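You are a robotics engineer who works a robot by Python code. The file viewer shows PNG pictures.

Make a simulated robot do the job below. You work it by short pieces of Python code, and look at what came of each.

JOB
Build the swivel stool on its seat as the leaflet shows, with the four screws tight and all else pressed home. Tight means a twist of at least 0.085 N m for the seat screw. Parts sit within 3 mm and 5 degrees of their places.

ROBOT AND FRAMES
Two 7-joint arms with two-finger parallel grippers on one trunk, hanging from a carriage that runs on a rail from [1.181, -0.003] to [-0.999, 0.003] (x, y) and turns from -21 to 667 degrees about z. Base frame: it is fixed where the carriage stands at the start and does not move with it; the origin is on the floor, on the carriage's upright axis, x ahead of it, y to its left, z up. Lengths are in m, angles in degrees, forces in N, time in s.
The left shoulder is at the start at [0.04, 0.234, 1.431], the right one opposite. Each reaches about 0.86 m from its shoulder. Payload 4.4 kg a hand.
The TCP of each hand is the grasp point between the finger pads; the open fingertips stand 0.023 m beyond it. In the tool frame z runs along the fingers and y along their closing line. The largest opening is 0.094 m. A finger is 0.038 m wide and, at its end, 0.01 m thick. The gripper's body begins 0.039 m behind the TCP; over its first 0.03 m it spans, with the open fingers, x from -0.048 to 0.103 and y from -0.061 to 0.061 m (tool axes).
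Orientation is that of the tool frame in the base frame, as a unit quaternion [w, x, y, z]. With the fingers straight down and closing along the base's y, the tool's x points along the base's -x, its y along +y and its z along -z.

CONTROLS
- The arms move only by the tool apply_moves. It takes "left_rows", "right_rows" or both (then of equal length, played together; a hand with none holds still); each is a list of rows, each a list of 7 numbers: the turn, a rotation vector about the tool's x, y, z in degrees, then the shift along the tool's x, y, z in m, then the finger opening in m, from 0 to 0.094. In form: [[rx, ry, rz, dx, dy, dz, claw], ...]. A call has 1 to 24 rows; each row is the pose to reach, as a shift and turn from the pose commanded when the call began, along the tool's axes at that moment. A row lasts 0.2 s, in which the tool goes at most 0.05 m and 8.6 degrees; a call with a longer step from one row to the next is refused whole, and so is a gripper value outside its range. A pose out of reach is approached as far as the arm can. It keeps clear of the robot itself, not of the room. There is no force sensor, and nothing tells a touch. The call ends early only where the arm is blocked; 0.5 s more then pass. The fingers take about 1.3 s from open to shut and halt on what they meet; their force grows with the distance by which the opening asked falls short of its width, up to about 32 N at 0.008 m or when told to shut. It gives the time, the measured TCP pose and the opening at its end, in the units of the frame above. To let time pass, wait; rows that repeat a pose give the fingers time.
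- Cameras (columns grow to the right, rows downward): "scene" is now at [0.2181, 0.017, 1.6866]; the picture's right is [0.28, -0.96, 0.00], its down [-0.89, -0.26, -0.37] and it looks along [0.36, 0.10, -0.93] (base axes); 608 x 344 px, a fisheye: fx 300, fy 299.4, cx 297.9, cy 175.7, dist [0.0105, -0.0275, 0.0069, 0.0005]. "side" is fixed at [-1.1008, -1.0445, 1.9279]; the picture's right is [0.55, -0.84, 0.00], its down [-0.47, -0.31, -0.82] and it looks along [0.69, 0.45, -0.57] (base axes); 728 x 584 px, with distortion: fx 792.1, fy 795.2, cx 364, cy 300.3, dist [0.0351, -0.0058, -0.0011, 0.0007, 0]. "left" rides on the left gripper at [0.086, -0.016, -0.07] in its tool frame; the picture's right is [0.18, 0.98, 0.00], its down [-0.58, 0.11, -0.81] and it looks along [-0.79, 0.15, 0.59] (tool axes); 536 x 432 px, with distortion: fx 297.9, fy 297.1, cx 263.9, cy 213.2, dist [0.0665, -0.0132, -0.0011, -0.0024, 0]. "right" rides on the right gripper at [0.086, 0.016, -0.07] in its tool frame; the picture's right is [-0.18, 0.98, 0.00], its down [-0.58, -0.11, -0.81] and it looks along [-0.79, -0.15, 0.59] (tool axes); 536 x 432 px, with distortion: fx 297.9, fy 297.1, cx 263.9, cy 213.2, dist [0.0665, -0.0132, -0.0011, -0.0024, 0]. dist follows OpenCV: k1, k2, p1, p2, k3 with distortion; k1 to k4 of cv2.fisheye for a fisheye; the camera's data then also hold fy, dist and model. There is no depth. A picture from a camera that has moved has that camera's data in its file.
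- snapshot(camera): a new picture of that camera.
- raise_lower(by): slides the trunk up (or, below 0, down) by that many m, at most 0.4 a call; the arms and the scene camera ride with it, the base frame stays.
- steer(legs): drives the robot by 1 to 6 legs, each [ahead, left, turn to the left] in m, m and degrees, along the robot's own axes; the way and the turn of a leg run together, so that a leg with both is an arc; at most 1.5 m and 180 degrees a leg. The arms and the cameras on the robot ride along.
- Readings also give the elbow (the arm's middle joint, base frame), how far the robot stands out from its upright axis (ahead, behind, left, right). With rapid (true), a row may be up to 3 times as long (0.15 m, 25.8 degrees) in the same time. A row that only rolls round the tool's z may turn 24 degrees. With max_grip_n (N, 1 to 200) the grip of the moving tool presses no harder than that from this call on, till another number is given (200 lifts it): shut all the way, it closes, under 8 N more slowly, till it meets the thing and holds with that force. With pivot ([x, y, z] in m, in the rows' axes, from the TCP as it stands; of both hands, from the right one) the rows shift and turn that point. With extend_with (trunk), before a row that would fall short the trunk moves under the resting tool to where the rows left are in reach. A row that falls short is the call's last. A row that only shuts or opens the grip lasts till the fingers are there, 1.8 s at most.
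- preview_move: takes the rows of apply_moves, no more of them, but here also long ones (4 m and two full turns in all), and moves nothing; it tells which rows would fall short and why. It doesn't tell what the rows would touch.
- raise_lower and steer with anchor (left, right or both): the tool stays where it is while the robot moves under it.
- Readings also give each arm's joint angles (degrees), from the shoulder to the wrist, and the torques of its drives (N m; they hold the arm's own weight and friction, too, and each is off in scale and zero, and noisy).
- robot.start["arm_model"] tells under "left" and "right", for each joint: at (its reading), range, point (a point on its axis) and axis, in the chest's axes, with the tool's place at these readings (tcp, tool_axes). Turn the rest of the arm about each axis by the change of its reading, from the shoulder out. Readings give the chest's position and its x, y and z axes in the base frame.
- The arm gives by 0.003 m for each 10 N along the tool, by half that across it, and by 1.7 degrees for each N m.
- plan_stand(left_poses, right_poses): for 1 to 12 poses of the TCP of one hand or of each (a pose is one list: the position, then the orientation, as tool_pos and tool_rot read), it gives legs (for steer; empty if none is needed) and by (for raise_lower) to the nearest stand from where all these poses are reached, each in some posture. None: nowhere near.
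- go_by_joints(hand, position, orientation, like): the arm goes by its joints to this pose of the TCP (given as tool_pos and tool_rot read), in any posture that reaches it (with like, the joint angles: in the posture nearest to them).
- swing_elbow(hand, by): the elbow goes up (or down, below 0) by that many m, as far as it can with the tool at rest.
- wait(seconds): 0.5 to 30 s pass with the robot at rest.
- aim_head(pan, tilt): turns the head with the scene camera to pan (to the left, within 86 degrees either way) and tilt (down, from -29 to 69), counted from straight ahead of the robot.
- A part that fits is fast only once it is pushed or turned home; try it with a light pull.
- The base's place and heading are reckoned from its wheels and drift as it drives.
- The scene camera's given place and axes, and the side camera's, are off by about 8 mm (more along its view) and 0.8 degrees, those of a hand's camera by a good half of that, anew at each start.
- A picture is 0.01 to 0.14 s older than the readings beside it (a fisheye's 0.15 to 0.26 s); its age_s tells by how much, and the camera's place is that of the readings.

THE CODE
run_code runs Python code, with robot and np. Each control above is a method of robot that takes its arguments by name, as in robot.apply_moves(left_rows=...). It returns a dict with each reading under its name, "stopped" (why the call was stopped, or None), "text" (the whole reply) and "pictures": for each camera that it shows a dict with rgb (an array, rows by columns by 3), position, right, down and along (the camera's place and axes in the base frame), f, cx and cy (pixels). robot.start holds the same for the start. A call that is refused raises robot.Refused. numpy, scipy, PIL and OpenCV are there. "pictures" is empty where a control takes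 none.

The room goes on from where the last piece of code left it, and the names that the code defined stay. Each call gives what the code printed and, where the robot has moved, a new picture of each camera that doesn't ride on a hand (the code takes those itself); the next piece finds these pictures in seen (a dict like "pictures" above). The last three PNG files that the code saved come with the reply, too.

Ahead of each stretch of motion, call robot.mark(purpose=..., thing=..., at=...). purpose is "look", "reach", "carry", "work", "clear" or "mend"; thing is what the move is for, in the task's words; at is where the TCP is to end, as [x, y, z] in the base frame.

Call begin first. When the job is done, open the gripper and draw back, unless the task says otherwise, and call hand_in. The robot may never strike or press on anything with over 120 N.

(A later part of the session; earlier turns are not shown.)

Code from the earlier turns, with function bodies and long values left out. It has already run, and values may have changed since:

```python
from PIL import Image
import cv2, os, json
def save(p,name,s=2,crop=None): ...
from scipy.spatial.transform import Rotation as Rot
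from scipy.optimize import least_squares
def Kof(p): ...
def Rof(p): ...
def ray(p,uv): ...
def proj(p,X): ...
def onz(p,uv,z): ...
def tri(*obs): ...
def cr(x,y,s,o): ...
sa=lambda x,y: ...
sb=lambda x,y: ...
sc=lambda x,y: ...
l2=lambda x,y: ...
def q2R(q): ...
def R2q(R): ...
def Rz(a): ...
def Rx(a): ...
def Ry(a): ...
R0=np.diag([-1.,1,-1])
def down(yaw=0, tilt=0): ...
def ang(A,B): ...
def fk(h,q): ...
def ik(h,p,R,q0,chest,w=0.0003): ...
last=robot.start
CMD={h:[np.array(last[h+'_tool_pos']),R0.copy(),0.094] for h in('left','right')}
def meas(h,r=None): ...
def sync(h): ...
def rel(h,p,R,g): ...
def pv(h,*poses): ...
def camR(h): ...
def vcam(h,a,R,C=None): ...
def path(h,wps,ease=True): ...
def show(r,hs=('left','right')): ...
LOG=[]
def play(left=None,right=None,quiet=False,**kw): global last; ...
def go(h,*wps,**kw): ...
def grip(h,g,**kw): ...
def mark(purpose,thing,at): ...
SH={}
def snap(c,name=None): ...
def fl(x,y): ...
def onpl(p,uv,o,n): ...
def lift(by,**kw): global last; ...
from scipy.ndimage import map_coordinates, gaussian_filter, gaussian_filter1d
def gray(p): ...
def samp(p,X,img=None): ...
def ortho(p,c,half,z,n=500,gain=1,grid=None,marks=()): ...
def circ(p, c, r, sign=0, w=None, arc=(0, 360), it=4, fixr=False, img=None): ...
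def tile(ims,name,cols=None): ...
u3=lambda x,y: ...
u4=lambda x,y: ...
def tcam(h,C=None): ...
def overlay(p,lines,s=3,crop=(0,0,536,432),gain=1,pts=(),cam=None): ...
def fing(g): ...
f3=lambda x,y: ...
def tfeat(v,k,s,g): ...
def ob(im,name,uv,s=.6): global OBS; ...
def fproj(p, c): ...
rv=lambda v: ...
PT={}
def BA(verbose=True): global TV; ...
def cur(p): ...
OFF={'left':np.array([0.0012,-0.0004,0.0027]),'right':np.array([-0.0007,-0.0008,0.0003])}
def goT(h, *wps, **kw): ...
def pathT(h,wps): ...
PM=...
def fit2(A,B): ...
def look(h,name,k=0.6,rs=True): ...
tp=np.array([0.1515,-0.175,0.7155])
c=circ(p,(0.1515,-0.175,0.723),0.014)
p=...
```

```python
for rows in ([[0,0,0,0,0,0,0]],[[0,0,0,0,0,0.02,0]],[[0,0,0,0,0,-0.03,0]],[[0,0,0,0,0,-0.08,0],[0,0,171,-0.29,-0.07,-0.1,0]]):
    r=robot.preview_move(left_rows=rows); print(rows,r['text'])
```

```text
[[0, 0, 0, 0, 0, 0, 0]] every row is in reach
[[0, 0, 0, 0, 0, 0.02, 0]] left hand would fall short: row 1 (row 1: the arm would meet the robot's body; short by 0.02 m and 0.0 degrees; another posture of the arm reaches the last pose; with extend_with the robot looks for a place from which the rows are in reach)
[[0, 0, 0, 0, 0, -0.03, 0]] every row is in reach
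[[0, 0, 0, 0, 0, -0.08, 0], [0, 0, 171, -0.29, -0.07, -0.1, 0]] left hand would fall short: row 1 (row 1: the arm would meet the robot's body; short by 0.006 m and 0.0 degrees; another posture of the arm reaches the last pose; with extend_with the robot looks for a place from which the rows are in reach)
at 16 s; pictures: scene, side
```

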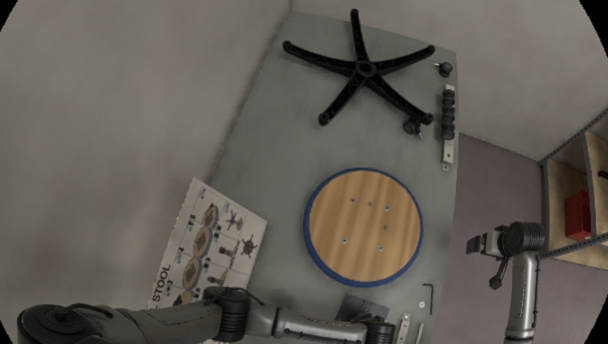

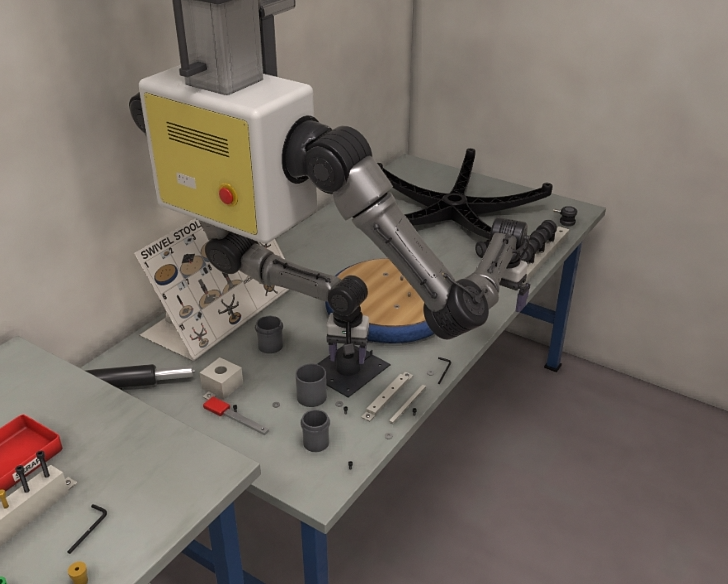

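```python
def reachok(left=None,right=None):
    tr={h:list(v) for h,v in (('left',left),('right',right)) if v}
    N=max(len(v) for v in tr.values())
    for h in tr: tr[h]+= [tr[h][-1]]*(N-len(tr[h]))
    idx=np.unique(np.round(np.linspace(0,N-1,min(N,24))).astype(int))
    r=robot.preview_move(**{h+'_rows':[rel(h,*v[i]) for i in idx] for h,v in tr.items()})
    return r['text'].strip()=='every row is in reach',r['text']
def play(left=None,right=None,quiet=False,check=True,tol=0.005,**kw):
    global last
    tr={h:list(v) for h,v in (('left',left),('right',right)) if v}
    N=max(len(v) for v in tr.values())
    if check and N>1:
        ok,t=reachok(left,right)
        if not ok: raise RuntimeError('preview: '+t)
    for h in tr:
        tr[h]+= [tr[h][-1]]*(N-len(tr[h])); g=CMD[h][2]; gf=tr[h][-1][2]
        for i,x in enumerate(tr[h]):   # no changes of the opening under 3.5 mm
            if abs(x[2]-g)>=0.0035: g=x[2] if abs(x[2]-gf)>=0.0035 else gf
            tr[h][i]=(x[0],x[1],g)
    nch=int(np.ceil(N/24)); sz=int(np.ceil(N/nch))
    for i in range(0,N,sz):
        r=robot.apply_moves(**{h+'_rows':[rel(h,*x) for x in v[i:i+sz]] for h,v in tr.items()},**kw); last=r
        if r['stopped']:
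            print('STOPPED',r['stopped']); show(r,tuple(tr))
            for h,v in tr.items(): sync(h); CMD[h][2]=v[i:i+sz][-1][2]; OFF[h]=np.zeros(3)
            raise RuntimeError('stopped')
        for h,v in tr.items(): CMD[h]=list(v[i:i+sz][-1])
        LOG.append(({k:v for k,v in r.items() if k!='pictures'},{h:list(CMD[h]) for h in CMD}))
        extra=r['text'].split('head pan, tilt')[-1].split('\n',1)
        if len(extra)>1 and extra[1].strip(): print('NOTE',extra[1])
        for h in tr:
            if np.linalg.norm(meas(h)[0]-CMD[h][0]-OFF[h])>tol:
                show(r,tuple(tr)); raise RuntimeError('off pose '+h)
    if not quiet: show(r,tuple(tr))
    return r
CMD['left'][0]=SH['L8']['tcp'].copy(); OFF['left']=np.zeros(3)
mark('mend','seat plate',(0.1505,-0.175,0.7175))
grip('left',0.070,quiet=True)
lift(-0.021)
p=look('left','L9'); print(circ(p,(0.1515,-0.175,0.723),0.014))
grip('left',0.0)
p=look('left','L10',0,False); print(circ(p,(0.1515,-0.175,0.723),0.014))
save(p,'a.png',2.5,(0,0,536,290))
```

```text
left pos [ 0.1511 -0.1763  0.7195] err [ 1.1 -1.3  1.7] rot [-0.2 -0.   0.1] grip 0.0695 q [12.6, -8.8, -86.2, 79.0, 11.9, -89.0, 111.2] elb [0.1197, 0.1462, 0.9168] tq [4.38, -12.21, 2.97, 7.57, -0.11, -0.09, 0.23]
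right pos [ 0.4146 -0.4448  0.8388] err [ 0.4 -0.2  2.1] rot [0. 0. 0.] grip 0.0937 q [3.8, 42.1, -7.0, 97.4, 42.3, -94.5, 10.2] elb [0.0893, -0.4811, 0.9978] tq [9.55, 11.56, 5.98, 4.86, -0.19, 0.13, -0.08]
t 18.1 chest [-0.0009, 0.0005, 1.2745] stopped None
L9 tcp [ 0.1507 -0.1761  0.7193] off [ 0.7 -1.2  1.5] cam-meas [-0.8  0.3 -0.3] rot [ 0.03 -0.11  0.07]
(array([ 0.1522, -0.1741,  0.723 ]), 0.01451, 0.05, array([279.3313, 216.048 ]))
left pos [ 0.1502 -0.1755  0.7172] err [ 0.2 -0.5 -0.6] rot [-0.3 -0.   0. ] grip 0.0597 q [12.5, -8.7, -86.2, 79.1, 11.8, -89.0, 111.1] elb [0.1197, 0.1462, 0.9168] tq [4.71, -12.35, 2.85, 8.01, 0.0, -0.22, 0.28]
t 19.3 chest [-0.001, 0.0007, 1.2745] stopped None
L10 tcp [ 0.1504 -0.1745  0.718 ] off [0.3 0.5 0.2] cam-meas [0.3 2.1 1.5] rot [-0.12 -0.12  0.1 ]
(array([ 0.151 , -0.1743,  0.723 ]), 0.01421, 0.1, array([276.8491, 216.1221]))
at 19 s; pictures: scene, side, a.png
```

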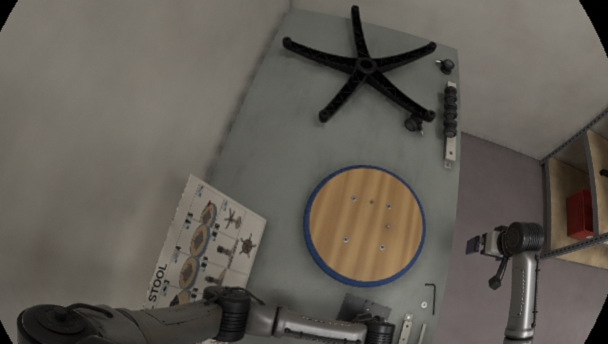

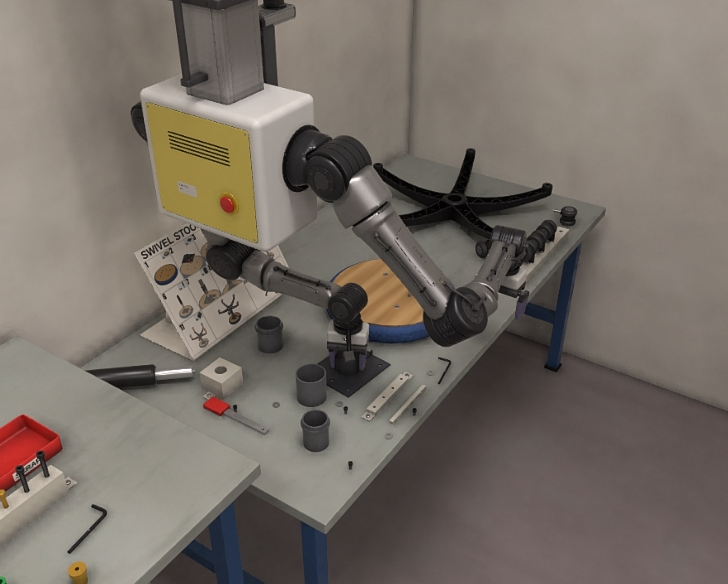

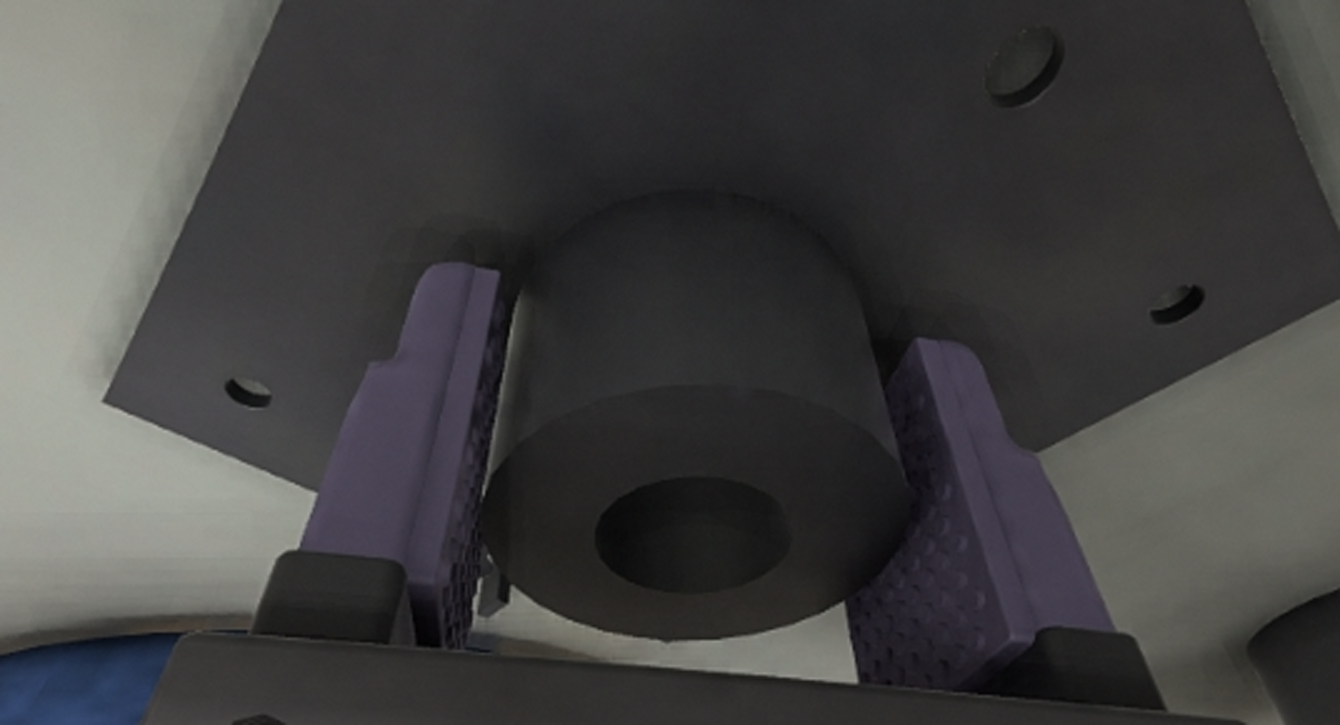

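```python
def mcirc(c,r,n=24,sign=0,arc=(0,360),ax=None):
    th=np.radians(np.linspace(arc[0],arc[1],n,endpoint=False));u=np.c_[np.cos(th),np.sin(th),0*th];t=np.c_[-np.sin(th),np.cos(th),0*th]
    if ax is not None: u=u@ax.T;t=t@ax.T
    return np.c_[np.array(c)+r*u,t,np.full(n,sign)]
def mline(a,b,n=16,sign=0):
    a=np.array(a,float);b=np.array(b,float);s=(np.arange(n)+.5)/n
    return np.c_[a+s[:,None]*(b-a),np.tile((b-a)/np.linalg.norm(b-a),(n,1)),np.full(n,sign)]
def fingermask(p,pad=2):
    # pixels hidden by the hand's own fingers and body
    m=np.zeros(p['rgb'].shape[:2],np.uint8)
    if 'hand' not in p: return m
    c=tcam(p['hand']);g=p['grip']
    boxes=[((-.019,.019),(s*g/2,s*(g/2+.0105)),(-.03,.023)) for s in(1,-1)]+[((-.019,.019),(s*g/2,s*(g/2+.0145)),(-.04,.003)) for s in(1,-1)]+[((-.02,.02),(s*g/2,s*(g/2+.018)),(-.045,-.026)) for s in(1,-1)]
    for b in boxes:
        uv=proj(c,[(x,y,z) for x in b[0] for y in b[1] for z in b[2]]);cv2.fillConvexPoly(m,cv2.convexHull(np.round(uv).astype(np.int32)),1)
    e=proj(c,[(0.026,y,-0.0395) for y in np.linspace(-.05,.05,9)]);cv2.fillPoly(m,[np.round(np.r_[[[0,e[0,1]]],e,[[535,e[-1,1]],[535,431],[0,431]]]).astype(np.int32)],1)
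    return cv2.dilate(m,np.ones((2*pad+1,2*pad+1),np.uint8))
def efit(views,M,t,R,sig=(.01,.01,.01,10,10,10),ws=(5,3,2,2),ming=1.0,name=None,crop=None,s=3,gain=1.6,usemask=True):
    # views: list of pictures (cameras in the frame of t,R); M: model rows or function(cam,t,R)
    t0=np.array(t,float);R0_=R.copy();x=np.zeros(6);sg=np.r_[sig[:3],np.radians(sig[3:])]
    for w in ws:
        D=[]
        for p in views:
            Rk=rv(x[3:])@R0_;tk=t0+x[:3];m=M(p,tk,Rk) if callable(M) else M
            X=m[:,:3]@Rk.T+tk;uv=proj(p,X);tu=proj(p,X+1e-4*m[:,3:6]@Rk.T)-uv;tu/=np.linalg.norm(tu,axis=1)[:,None]+1e-12;nn=np.c_[tu[:,1],-tu[:,0]]
            H,W=p['rgb'].shape[:2];ok=(uv[:,0]>2)&(uv[:,0]<W-3)&(uv[:,1]>2)&(uv[:,1]<H-3)&((X-p['position'])@p['along']>0.01)
            if usemask:
                if '_m' not in p: p['_m']=fingermask(p)
                ok[ok]=p['_m'][uv[ok,1].round().astype(int),uv[ok,0].round().astype(int)]==0
            o=np.arange(-w-1,w+1.01,.2);Q=uv[:,None,:]+nn[:,None,:]*o[None,:,None]
            I=map_coordinates(np.log(gray(p)+12)*100,[Q[...,1],Q[...,0]],order=3,mode='nearest');G=gaussian_filter1d(I,2.5,axis=1,order=1)*5
            G=np.where(m[:,6:7]==0,np.abs(G),G*m[:,6:7]);G[:,:5]=0;G[:,-5:]=0;j=G.argmax(1);gm=G.max(1);ok&=(gm>ming)&(j>5)&(j<len(o)-6)
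            D.append((p,m[ok,:3],(uv+nn*o[j][:,None])[ok],nn[ok],np.minimum(gm[ok]/(4*ming),1)))
        def f(x):
            Rk=rv(x[3:])@R0_
            return np.concatenate([((fproj(p,(m@Rk.T+t0+x[:3]-p['position'])@Rof(p))-e)*nn).sum(1)*wt/.4 for p,m,e,nn,wt in D]+[x/sg])
        r=least_squares(f,x,loss='cauchy',f_scale=1.5,x_scale=1e-3);x=r.x
    t=t0+x[:3];R=rv(x[3:])@R0_;sd=np.sqrt(np.diag(np.linalg.inv(r.jac.T@r.jac)))
    info=dict(n=len(r.fun)-6,med=round(float(np.median(np.abs(r.fun))*.4),2),sd=np.round(np.r_[sd[:3]*1e3,np.degrees(sd[3:])],2))
    if name:
        ims=[]
        for p,m,e,nn,wt in D:
            uv=proj(p,m@R.T+t).reshape(-1,2);H,W=p['rgb'].shape[:2]
            c=crop or (max(int(uv[:,0].min())-15,0),max(int(uv[:,1].min())-15,0),min(int(uv[:,0].max())+15,W),min(int(uv[:,1].max())+15,H))
            sc=s if s else min(700/(c[2]-c[0]),600/(c[3]-c[1]))
            im=overlay(p,[],sc,c,gain,cam=p)
            for u in uv: cv2.circle(im,tuple(np.round(((u-c[:2]+.5)*sc-.5)*16).astype(int)),16,(0,255,0),-1,cv2.LINE_AA,4)
            ims.append(im)
        tile(ims,name)
    return t,R,info
def intool(p): gray(p); return {**p,**tcam(p['hand'])}
def eul(R): return np.round(Rot.from_matrix(R).as_euler('ZYX',degrees=True),2)
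# plate model: origin at the centre of its top face
HR={'hA':.0037,'hB':.0037,'hC':.0037,'hD':.0037,'hP':.0044,'hQ':.0044}
def plateM(p,t,R):
    m=[mcirc((*PM[n],0),HR[n],20) for n in HR]
    cs=[(*PM['corn'+k],0) for k in 'ABCD'];o=R.T@(p['position']-t)
    for a,b in zip(cs,cs[1:]+cs[:1]):
        mid=(np.array(a)+b)/2
        if (o-mid)[:2]@mid[:2]<0: m.append(mline(a,b,24))
    m+=[mcirc((0,0,.04),.0142,24),mcirc((0,0,.04),.03,36)];m=np.concatenate(m)
    # hidden by the boss
    k=np.ones(len(m),bool)
    for z in np.linspace(.002,.04,12):
        q=m[:,:3]+(o-m[:,:3])*((z-m[:,2])/(o[2]-m[:,2]+1e-9))[:,None]; k&=~((np.linalg.norm(q[:,:2],axis=1)<.032)&(m[:,2]<.01))
    return m[k]
for n,t,y in [('L3',(.1614,-.1106,.6837),.25),('L4',(.1614,-.1106,.6837),.25),('L6',(.151,-.175,.6837),-7),('L7',(.151,-.175,.6837),-7),('L9',(.151,-.175,.6837),-7),('L10',(.151,-.175,.6837),-7)]:
    t,R,i=efit([cur(SH[n])],plateM,t,Rz(y),name='a.png',s=2.5,ws=(7,4,2,2));print(n,t,eul(R),i)
p=SH['L10'];PLt=p['Rt'].T@(t-p['tcp']);PLR=p['Rt'].T@R;print(PLt,eul(R0@PLR))
```

```text
L3 [ 0.1621 -0.1103  0.6828] [-0.21 -0.05  0.09] {'n': 173, 'med': 0.19, 'sd': array([0.2 , 0.07, 0.38, 0.11, 0.1 , 0.08])}
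L4 [ 0.1618 -0.1105  0.6835] [-0.22  0.02 -0.16] {'n': 191, 'med': 0.19, 'sd': array([0.09, 0.05, 0.12, 0.08, 0.06, 0.05])}
L6 [ 0.1522 -0.175   0.684 ] [-6.65 -0.08 -0.13] {'n': 158, 'med': 0.19, 'sd': array([0.04, 0.04, 0.05, 0.04, 0.04, 0.03])}
L7 [ 0.1513 -0.175   0.6828] [-6.88 -0.   -0.05] {'n': 132, 'med': 0.19, 'sd': array([0.04, 0.03, 0.05, 0.04, 0.04, 0.03])}
L9 [ 0.1511 -0.175   0.684 ] [-6.82  0.02  0.03] {'n': 141, 'med': 0.2, 'sd': array([0.03, 0.03, 0.04, 0.04, 0.05, 0.03])}
L10 [ 0.1511 -0.1742  0.6828] [-6.73 -0.   -0.09] {'n': 132, 'med': 0.2, 'sd': array([0.03, 0.03, 0.03, 0.04, 0.05, 0.03])}
[-0.0007 -0.0003  0.0352] [-31.99   0.09  -0.5 ]
at 19 s; pictures: a.png
```

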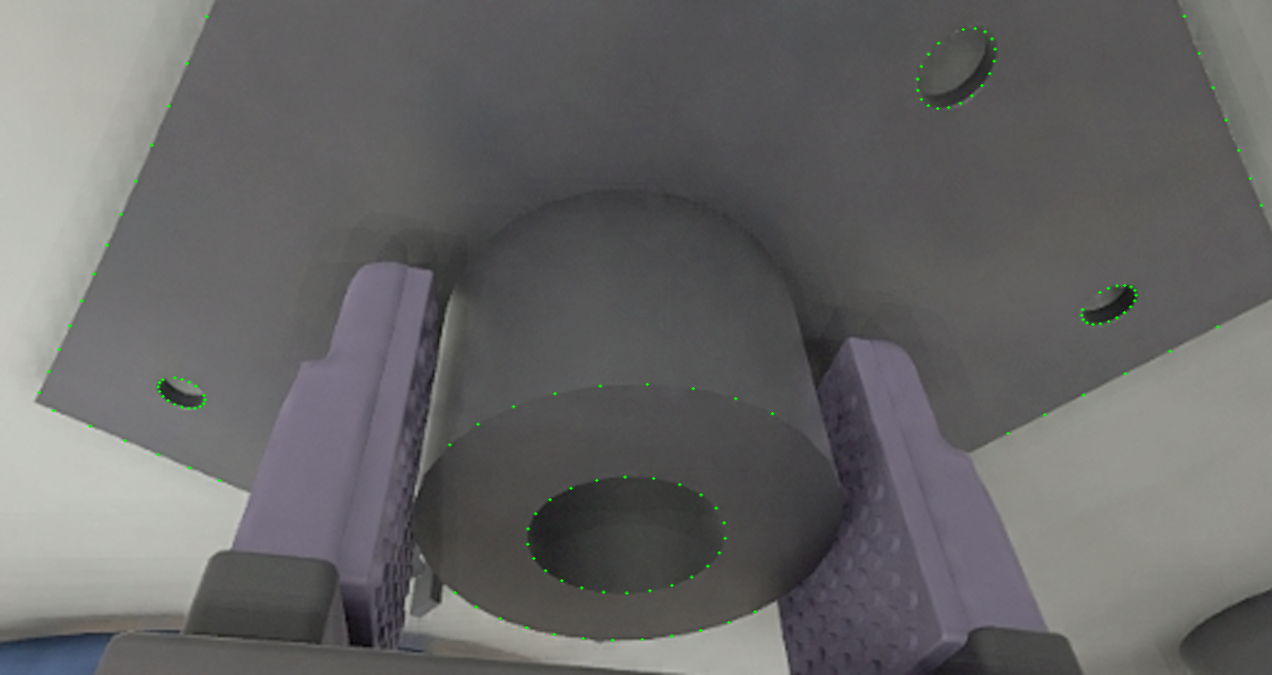

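```python
for n in('L0','L3'):
    p=cur(SH[n])
    for k in ['i1','i2','i3','i4']:
        if proj(p,PT[k])[1]>5: print(n,k,circ(p,PT[k],0.007,w=.002)[:3],circ(p,PT[k],0.003,1)[:3])
print(circ(cur(SH['L0']),(.4385,-.1186,.7355),.16,w=.015,arc=(-50,70),sign=-1),circ(cur(SH['L3']),(.4385,-.1186,.7355),.16,w=.015,arc=(20,210),sign=-1))
tile([ortho(SH['L0'],(0.4385,-0.1186),0.19,0.7355,750,1,0.02),ortho(SH['L3'],(0.4385,-0.1186),0.19,0.7355,750,1,0.02)],'a.png')
```

```text
L0 i3 (array([ 0.4971, -0.0642,  0.7355]), 0.00777, 0.11) (array([ 0.4967, -0.0644,  0.7355]), 0.00287, 0.06)
L0 i4 (array([ 0.501 , -0.1675,  0.7355]), 0.00762, 0.11) (array([ 0.5005, -0.1678,  0.7355]), 0.0029, 0.07)
L3 i1 (array([ 0.378 , -0.0687,  0.7355]), 0.00769, 0.21) (array([ 0.3773, -0.0692,  0.7355]), 0.00249, 0.19)
L3 i2 (array([ 0.3807, -0.1724,  0.7355]), 0.00795, 0.19) (array([ 0.3809, -0.1728,  0.7355]), 0.003, 0.09)
L3 i3 (array([ 0.4962, -0.062 ,  0.7355]), 0.00525, 0.18) (array([ 0.4967, -0.0648,  0.7355]), 0.0022, 0.15)
L3 i4 (array([ 0.5004, -0.1657,  0.7355]), 0.00533, 0.23) (array([ 0.5008, -0.1687,  0.7355]), 0.00279, 0.1)
(array([ 0.4394, -0.1181,  0.7355]), 0.16173, 0.19, array([192.6836,  15.4585])) (array([ 0.4389, -0.1186,  0.7355]), 0.16248, 0.19, array([226.2907, 216.5516]))
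at 19 s; pictures: a.png
```

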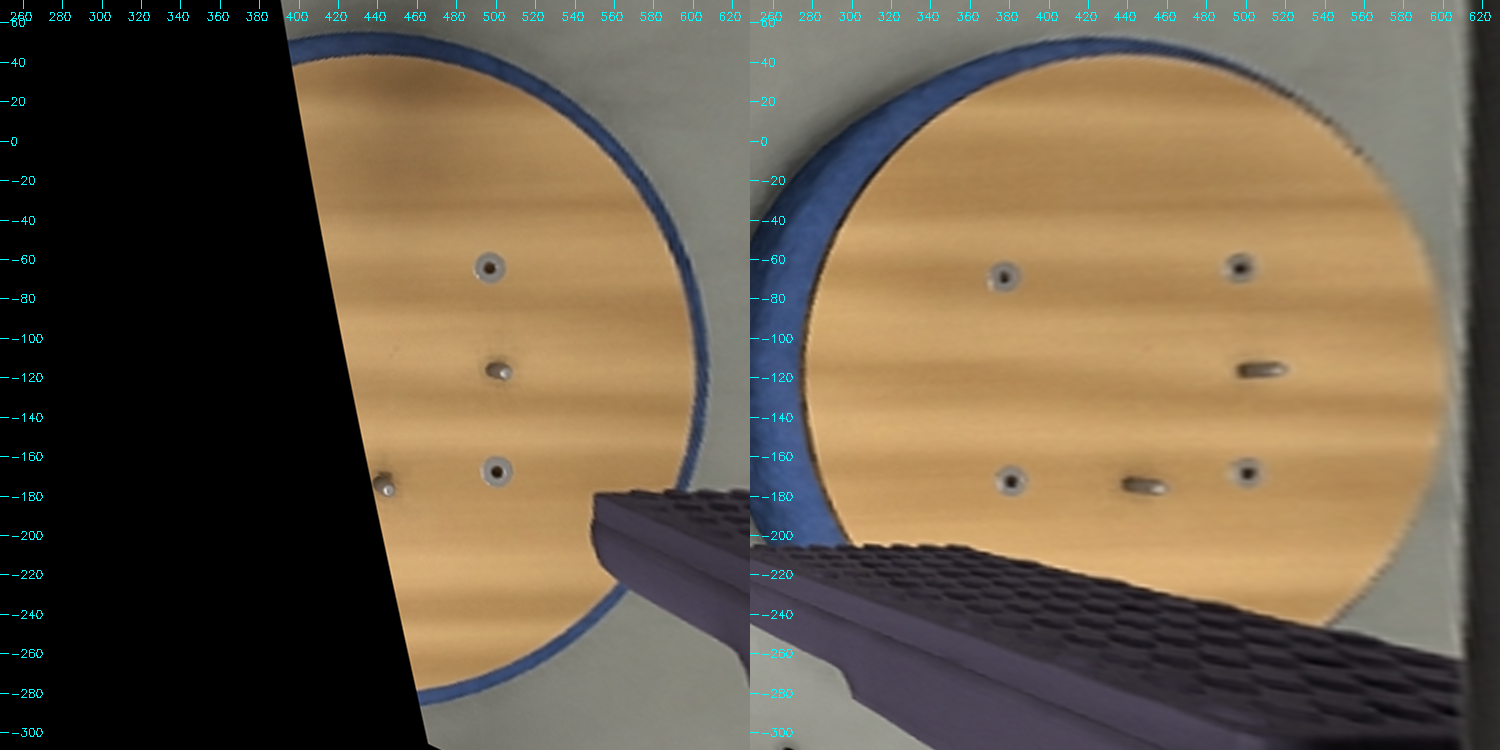

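```python
SEAT=np.array([0.4388,-0.1186,0.7355]);SY=2.0
def tool_for(t,R,ot,oR): 
    Rt=R@oR.T; return np.array(t)-Rt@ot,Rt
hp,hR=tool_for(SEAT+[0,0,0.033],Rz(SY-180),PLt,PLR);print(hp,eul(hR@R0))
a=CMD['left'][0]+OFF['left']
L=pathT('left',[(a+[0,0.004,0.04],down(25),None,0.025),((0.19,-0.15,0.815),down(15),None,0.035),((0.32,-0.115,0.825),down(-60),None),(hp+[0,0,0.012],down(-135),None),(hp,hR,None,0.015)])
Rr=pathT('right',[((0.425,-0.29,0.805),down(90,15),0.094)])
Rr=[tuple(CMD['right'])]*5+Rr
print(len(L),len(Rr),reachok(L,Rr))
```

```text
[ 0.4395 -0.1181  0.8037] [-146.01   -0.34    0.38]
26 19 (True, 'every row is in reach')
at 19 s; pictures: scene, side
```

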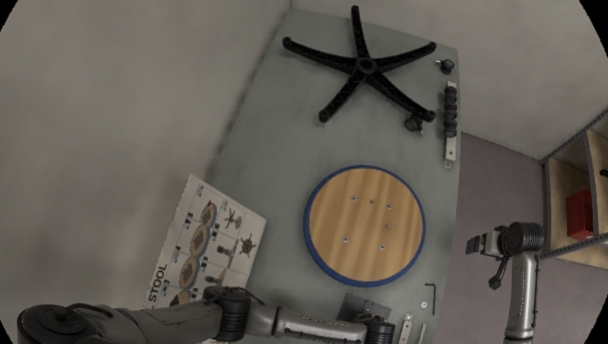

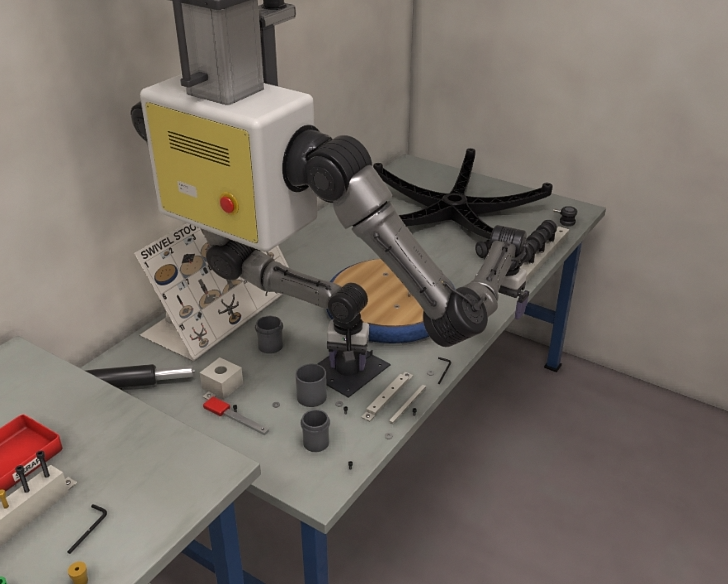

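```python
mark('carry','seat plate',hp)
L=pathT('left',[(a+[0,0.004,0.04],down(25),None,0.025),((0.19,-0.15,0.815),down(15),None,0.035),((0.27,-0.12,0.825),down(-35),None)])
play(L,pathT('right',[((0.425,-0.29,0.805),down(90,15),0.094)]))
pr=look('right','R2'); pl=look('left','L11'); save(pr,'a.png',2.5,(0,0,536,290))
t,R,i=efit([intool(pl)],plateM,PLt,PLR);print(t,eul(R0@R),i)
if np.linalg.norm(t-PLt)<0.004:
    goT('left',(hp+[0,0,0.012],down(-135),None),(hp,hR,None,0.015))
    pr=look('right','R3'); pl=look('left','L12'); save(pr,'b.png',2.5,(0,0,536,290)); save(pl,'c.png',2.5,(0,0,536,290))
```

```text
left pos [ 0.271  -0.1187  0.8237] err [ 1.4  0.6 -0.4] rot [-0.4  0.1  0.1] grip 0.0597 q [37.2, 0.9, -88.4, 97.6, 37.5, -95.9, 57.9] elb [0.2711, 0.2079, 0.9749] tq [13.88, -9.55, 8.3, 8.22, -0.03, -0.13, 0.25]
right pos [ 0.4243 -0.289   0.805 ] err [-1.4  0.2  0.3] rot [0.  0.2 0. ] grip 0.0937 q [13.1, 41.7, -31.5, 98.7, 55.5, -81.1, -62.1] elb [0.1341, -0.4704, 0.9961] tq [11.05, 9.31, 6.53, 5.4, 0.1, 0.17, -0.01]
t 22.5 chest [-0.0004, 0.0005, 1.2726] stopped None
R2 tcp [ 0.4239 -0.2901  0.8053] off [-1.8 -0.9  0.6] cam-meas [-0.8 -2.2  0.5] rot [0.08 0.16 0.21]
L11 tcp [ 0.2701 -0.1185  0.8246] off [0.5 0.8 0.5] cam-meas [-1.9  0.4  1.8] rot [-0.45 -0.05  0.03]
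[-0.0006 -0.0002  0.0353] [-31.95   0.21  -0.36] {'n': 133, 'med': 0.19, 'sd': array([0.03, 0.03, 0.04, 0.03, 0.06, 0.03])}
left pos [ 0.4392 -0.1183  0.8031] err [0.1 0.  0.1] rot [ 0.  -0.1  0.1] grip 0.0597 q [58.8, -3.6, -100.0, 68.6, 62.7, -72.3, -66.7] elb [0.3548, 0.179, 1.0759] tq [21.26, -7.0, 10.32, 4.63, -0.07, -0.23, 0.31]
t 26.3 chest [-0.0005, 0.0002, 1.2721] stopped None
R3 tcp [ 0.4246 -0.2899  0.8049] off [-1.1 -0.7  0.2] cam-meas [ 0.3 -0.9  0.3] rot [ 0.03  0.11 -0.29]
L12 tcp [ 0.4391 -0.1174  0.8028] off [-0.   0.9 -0.2] cam-meas [-0.3  1.7 -0.6] rot [-0.   -0.04 -0.08]
at 26 s; pictures: scene, side, a.png, b.png, c.png
```

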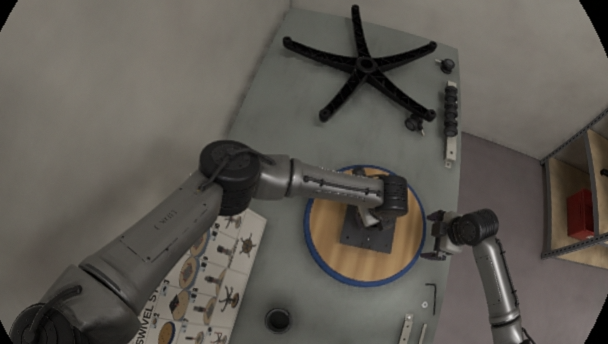

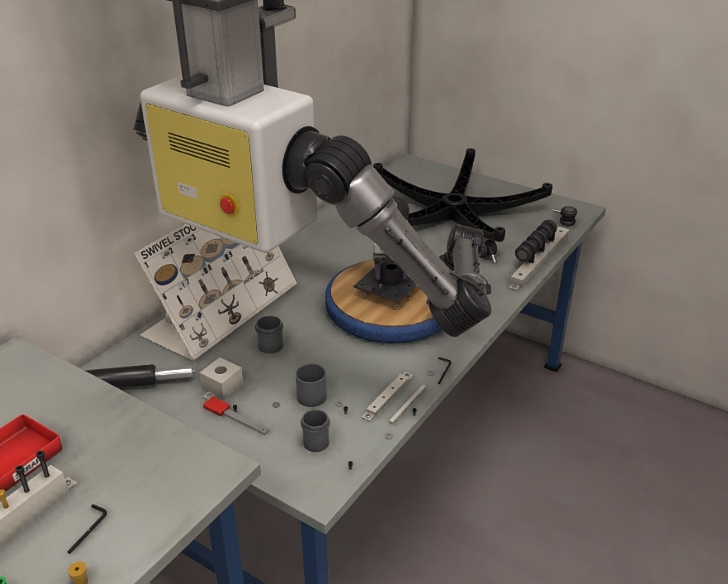

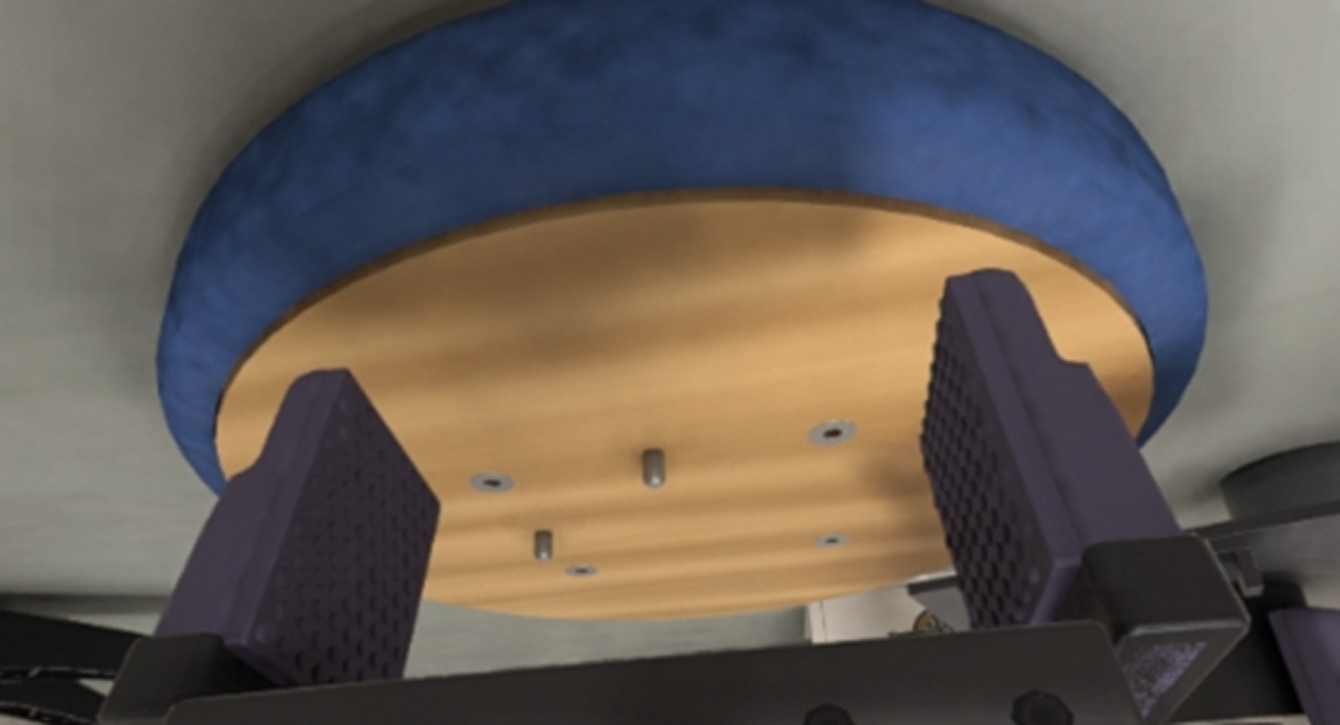

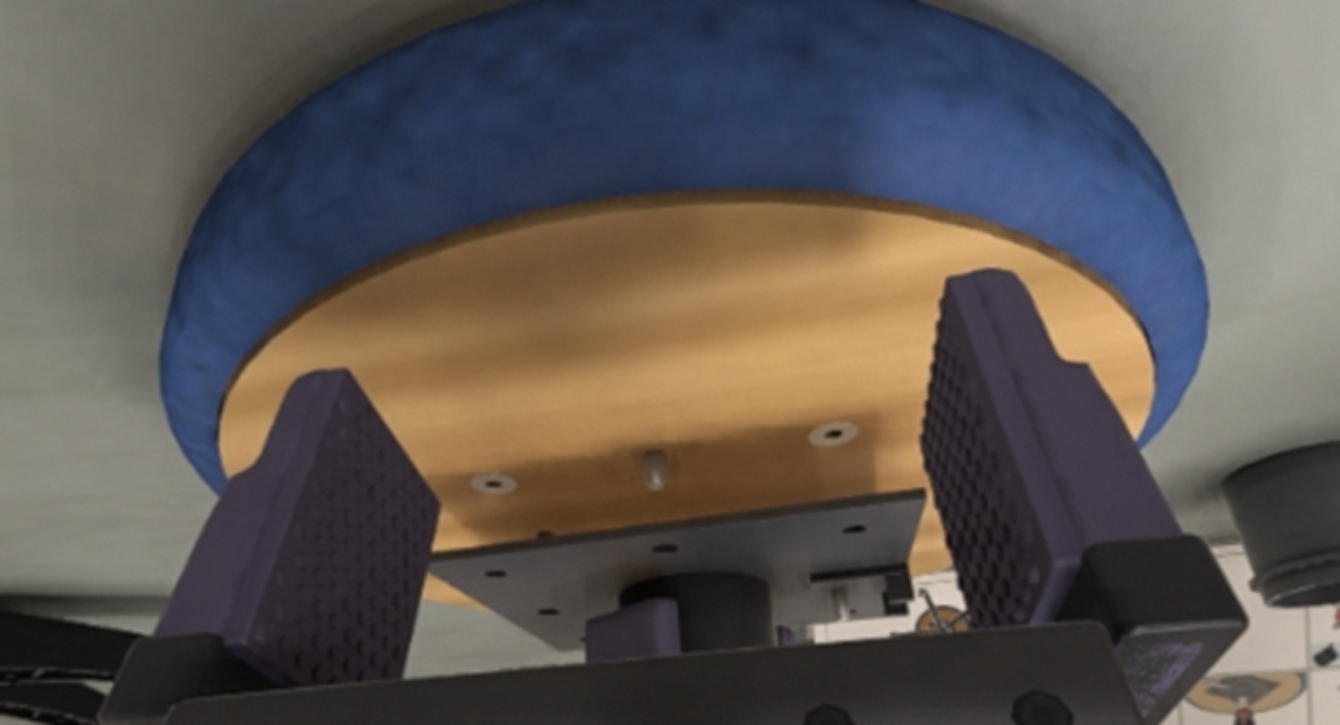

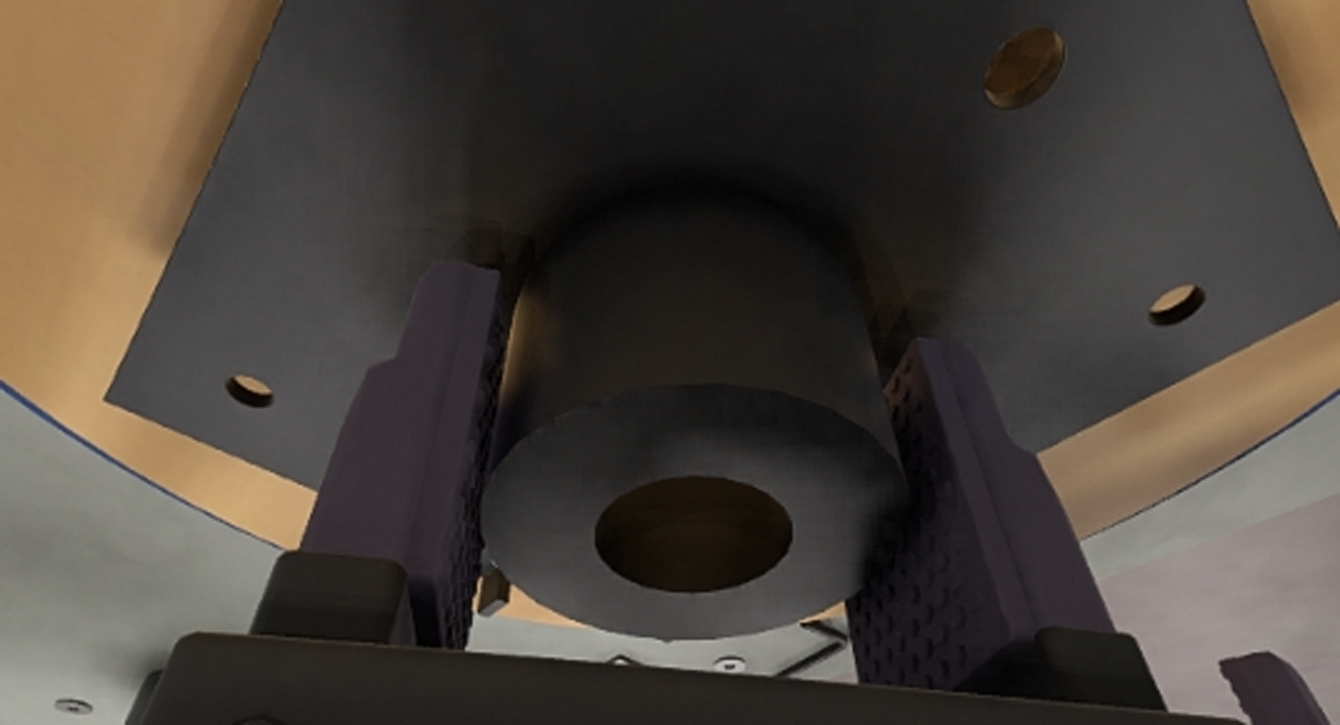

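```python
def seatM(p,t,R,ins='ABCD'):
    return np.concatenate([mcirc((0,0,0),.162,90)]+[mcirc((*PM['h'+k],0),.008,16) for k in ins])
def seatR(p,t,R): return mcirc((0,0,0),.162,120)
for n,M,sg in [('L0',seatM,1),('L3',seatM,1),('R2',seatM,1),('R3',lambda p,t,R:seatM(p,t,R,'AD'),1),('L12',seatR,.01)]:
    t,R,i=efit([cur(SH[n])],M,SEAT,Rz(SY),sig=(.005,.005,.005,.3*sg,.3*sg,3*sg),ws=(3,2,1.5),name={'R2':'a.png','L12':'b.png'}.get(n),s=2.5,ming=2);print(n,t,eul(R),i)
for n in('L12','R3'):
    t,R,i=efit([cur(SH[n])],plateM,SEAT+[0,0,.033],Rz(SY-180),sig=(.005,.005,.005,.5,.5,2),ws=(4,2,1.5),name='c.png',s=3);print(n,t,eul(R),i)
```

```text
L0 [ 0.4392 -0.1181  0.7354] [ 2.09 -0.02 -0.07] {'n': 73, 'med': 0.12, 'sd': array([0.28, 0.29, 0.41, 0.2 , 0.16, 0.23])}
L3 [ 0.4385 -0.1184  0.7355] [ 1.99 -0.11  0.09] {'n': 99, 'med': 0.12, 'sd': array([0.52, 0.16, 0.42, 0.1 , 0.1 , 0.15])}
R2 [ 0.4391 -0.1206  0.7346] [ 1.92 -0.05  0.16] {'n': 94, 'med': 0.15, 'sd': array([0.08, 0.12, 0.13, 0.05, 0.06, 0.25])}
R3 [ 0.44   -0.1199  0.7346] [2.12 0.02 0.28] {'n': 76, 'med': 0.18, 'sd': array([0.08, 0.12, 0.15, 0.07, 0.06, 0.18])}
L12 [ 0.4411 -0.118   0.7348] [ 2.  0. -0.] {'n': 26, 'med': 0.11, 'sd': array([0.54, 0.51, 0.25, 0.  , 0.  , 0.03])}
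L12 [ 0.4384 -0.1179  0.7675] [-178.15    0.11    0.14] {'n': 134, 'med': 0.11, 'sd': array([0.03, 0.03, 0.03, 0.04, 0.04, 0.03])}
R3 [ 0.4386 -0.1174  0.7674] [-177.99    0.1     0.2 ] {'n': 152, 'med': 0.23, 'sd': array([0.09, 0.31, 0.1 , 0.07, 0.07, 0.11])}
at 26 s; pictures: a.png, b.png, c.png
```

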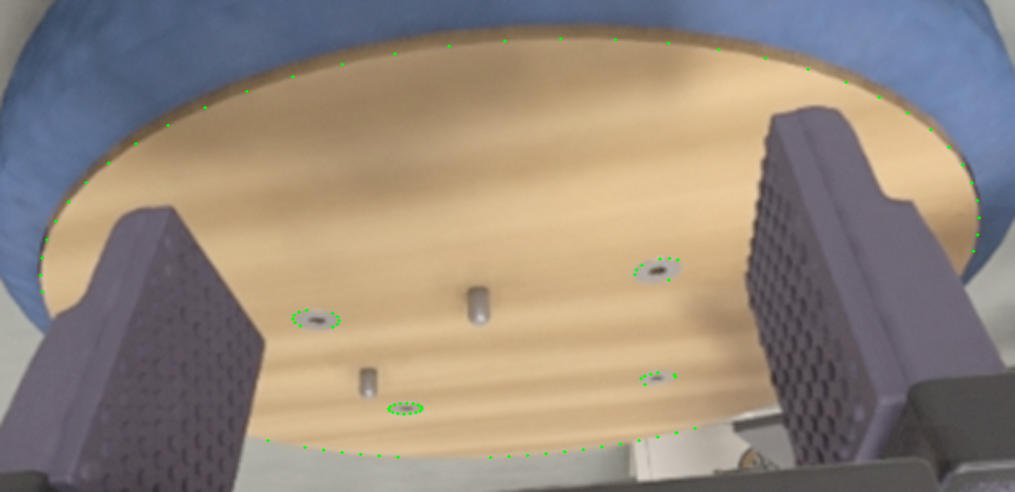

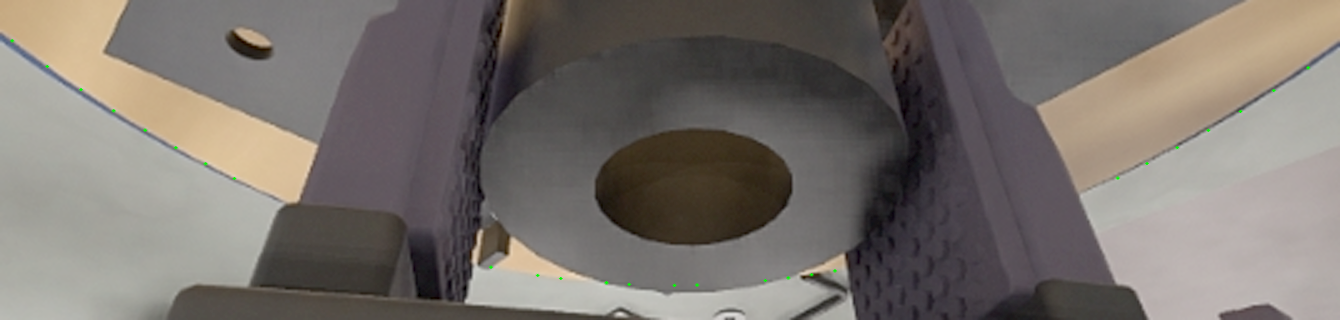

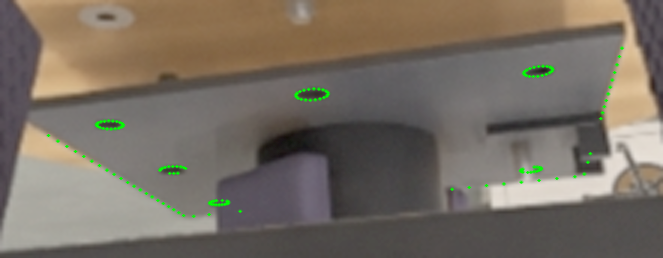

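```python
def seatI(ins): return lambda p,t,R: np.concatenate([mcirc((*PM['h'+k],0),.008,24) for k in ins]+[mcirc((*PM['h'+k],0),.003,12) for k in ins])
for n,M in [('R2',seatI('ABCD')),('R3',seatI('AD'))]:
    t,R,i=efit([cur(SH[n])],M,SEAT+[.001,-.001,-.001],Rz(SY),sig=(.005,.005,.005,.05,.05,3),ws=(2,1.5,1.5),ming=1.5);print(n,t,eul(R),i)
p=cur(SH['R3']);T=np.array([0.44,-0.1195,0.7346]);pin=T+Rz(2.05)@[0,-.056,0]
ring=lambda c,r:[np.array(c)+r*np.array([np.cos(a),np.sin(a),0]) for a in np.linspace(0,2*np.pi,25)]
Tp=np.array([0.4386,-0.1174,0.7674]);e=[Tp+Rz(2)@[x,-.07,z] for x,z in [(-.08,0),(-.08,-.004),(-.03,-.004),(-.03,0),(-.08,0)]]
Image.fromarray(overlay(p,[ring(pin,.004),ring(pin+[0,0,.012],.004),ring(pin+[0,0,.015],.002),e,ring(T+Rz(2.05)@[.06,-.052,0],.008),ring(T+Rz(2.05)@[-.06,-.052,0],.008)],8,(180,160,380,240),1.3)).save('a.png')
```

```text
R2 [ 0.4394 -0.1193  0.734 ] [ 2.21 -0.01  0.04] {'n': 113, 'med': 0.26, 'sd': array([0.16, 0.49, 0.23, 0.06, 0.05, 0.11])}
R3 [ 0.4403 -0.118   0.7336] [ 2.09 -0.    0.  ] {'n': 66, 'med': 0.13, 'sd': array([0.16, 0.36, 0.19, 0.05, 0.05, 0.17])}
at 26 s; pictures: a.png
```

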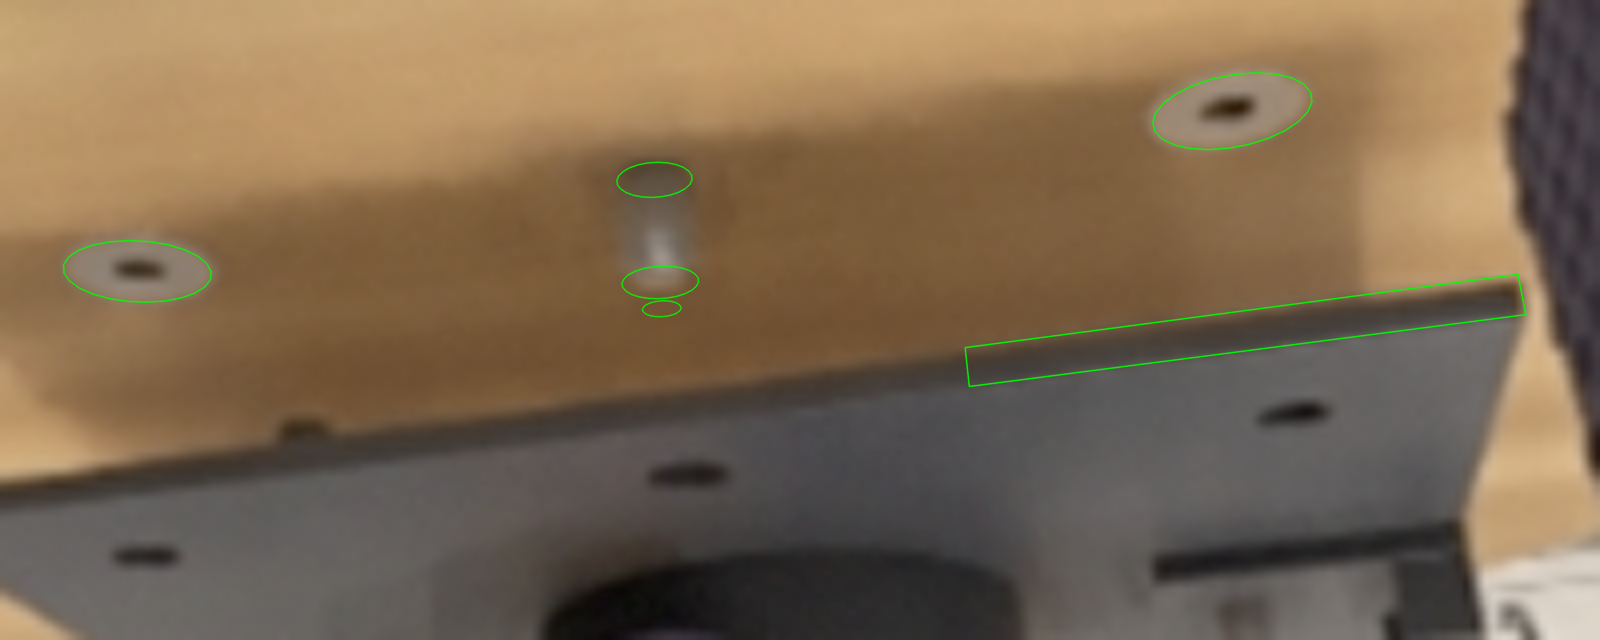

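```python
def nudge(h,d,R=None,g=None,v=0.012,**kw): return go(h,(CMD[h][0]+np.array(d),R,g,v),**kw)
mark('carry','seat plate',(0.441,-0.119,0.7725))
nudge('left',(0.0017,-0.0008,-0.0175),Rz(0.15)@CMD['left'][1],v=0.008)
pl=look('left','L13',rs=False);pr=look('right','R4',rs=False)
t,R,i=efit([cur(pr)],plateM,SEAT+[0.001,0,.0145],Rz(SY-180),sig=(.005,.005,.005,.5,.5,2),ws=(4,2,1.5));print(t,eul(R),i)
t,R,i=efit([intool(pl)],plateM,PLt,PLR);print(t,eul(R0@R),i)
tile([overlay(pl,[],8,(370,0,450,70),1.5),overlay(pr,[],5,(170,150,380,250),1.3)],'a.png')
```

```text
left pos [ 0.441  -0.1183  0.7858] err [0.2 0.8 0.3] rot [ 0.  -0.1 -0.1] grip 0.0597 q [57.6, -5.0, -101.1, 64.6, 62.9, -69.9, -68.4] elb [0.3496, 0.171, 1.0729] tq [21.36, -7.25, 9.64, 4.32, -0.04, -0.22, 0.28]
t 27.7 chest [-0.0005, 0.0004, 1.2731] stopped None
L13 tcp [ 0.4403 -0.1181  0.7853] off [-0.5  1.  -0.3] cam-meas [-1.5  0.4 -1.1] rot [-0.   -0.1  -0.28]
R4 tcp [ 0.4247 -0.2896  0.8049] off [-1.  -0.4  0.2] cam-meas [ 0.4 -0.9  0.2] rot [ 0.02 -0.    0.01]
[ 0.4409 -0.1186  0.7501] [-177.91   -0.04    0.11] {'n': 186, 'med': 0.3, 'sd': array([0.08, 0.31, 0.1 , 0.07, 0.06, 0.1 ])}
[-0.0006 -0.0002  0.0353] [-32.04   0.18  -0.36] {'n': 134, 'med': 0.19, 'sd': array([0.03, 0.03, 0.04, 0.04, 0.05, 0.03])}
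at 28 s; pictures: scene, side
```

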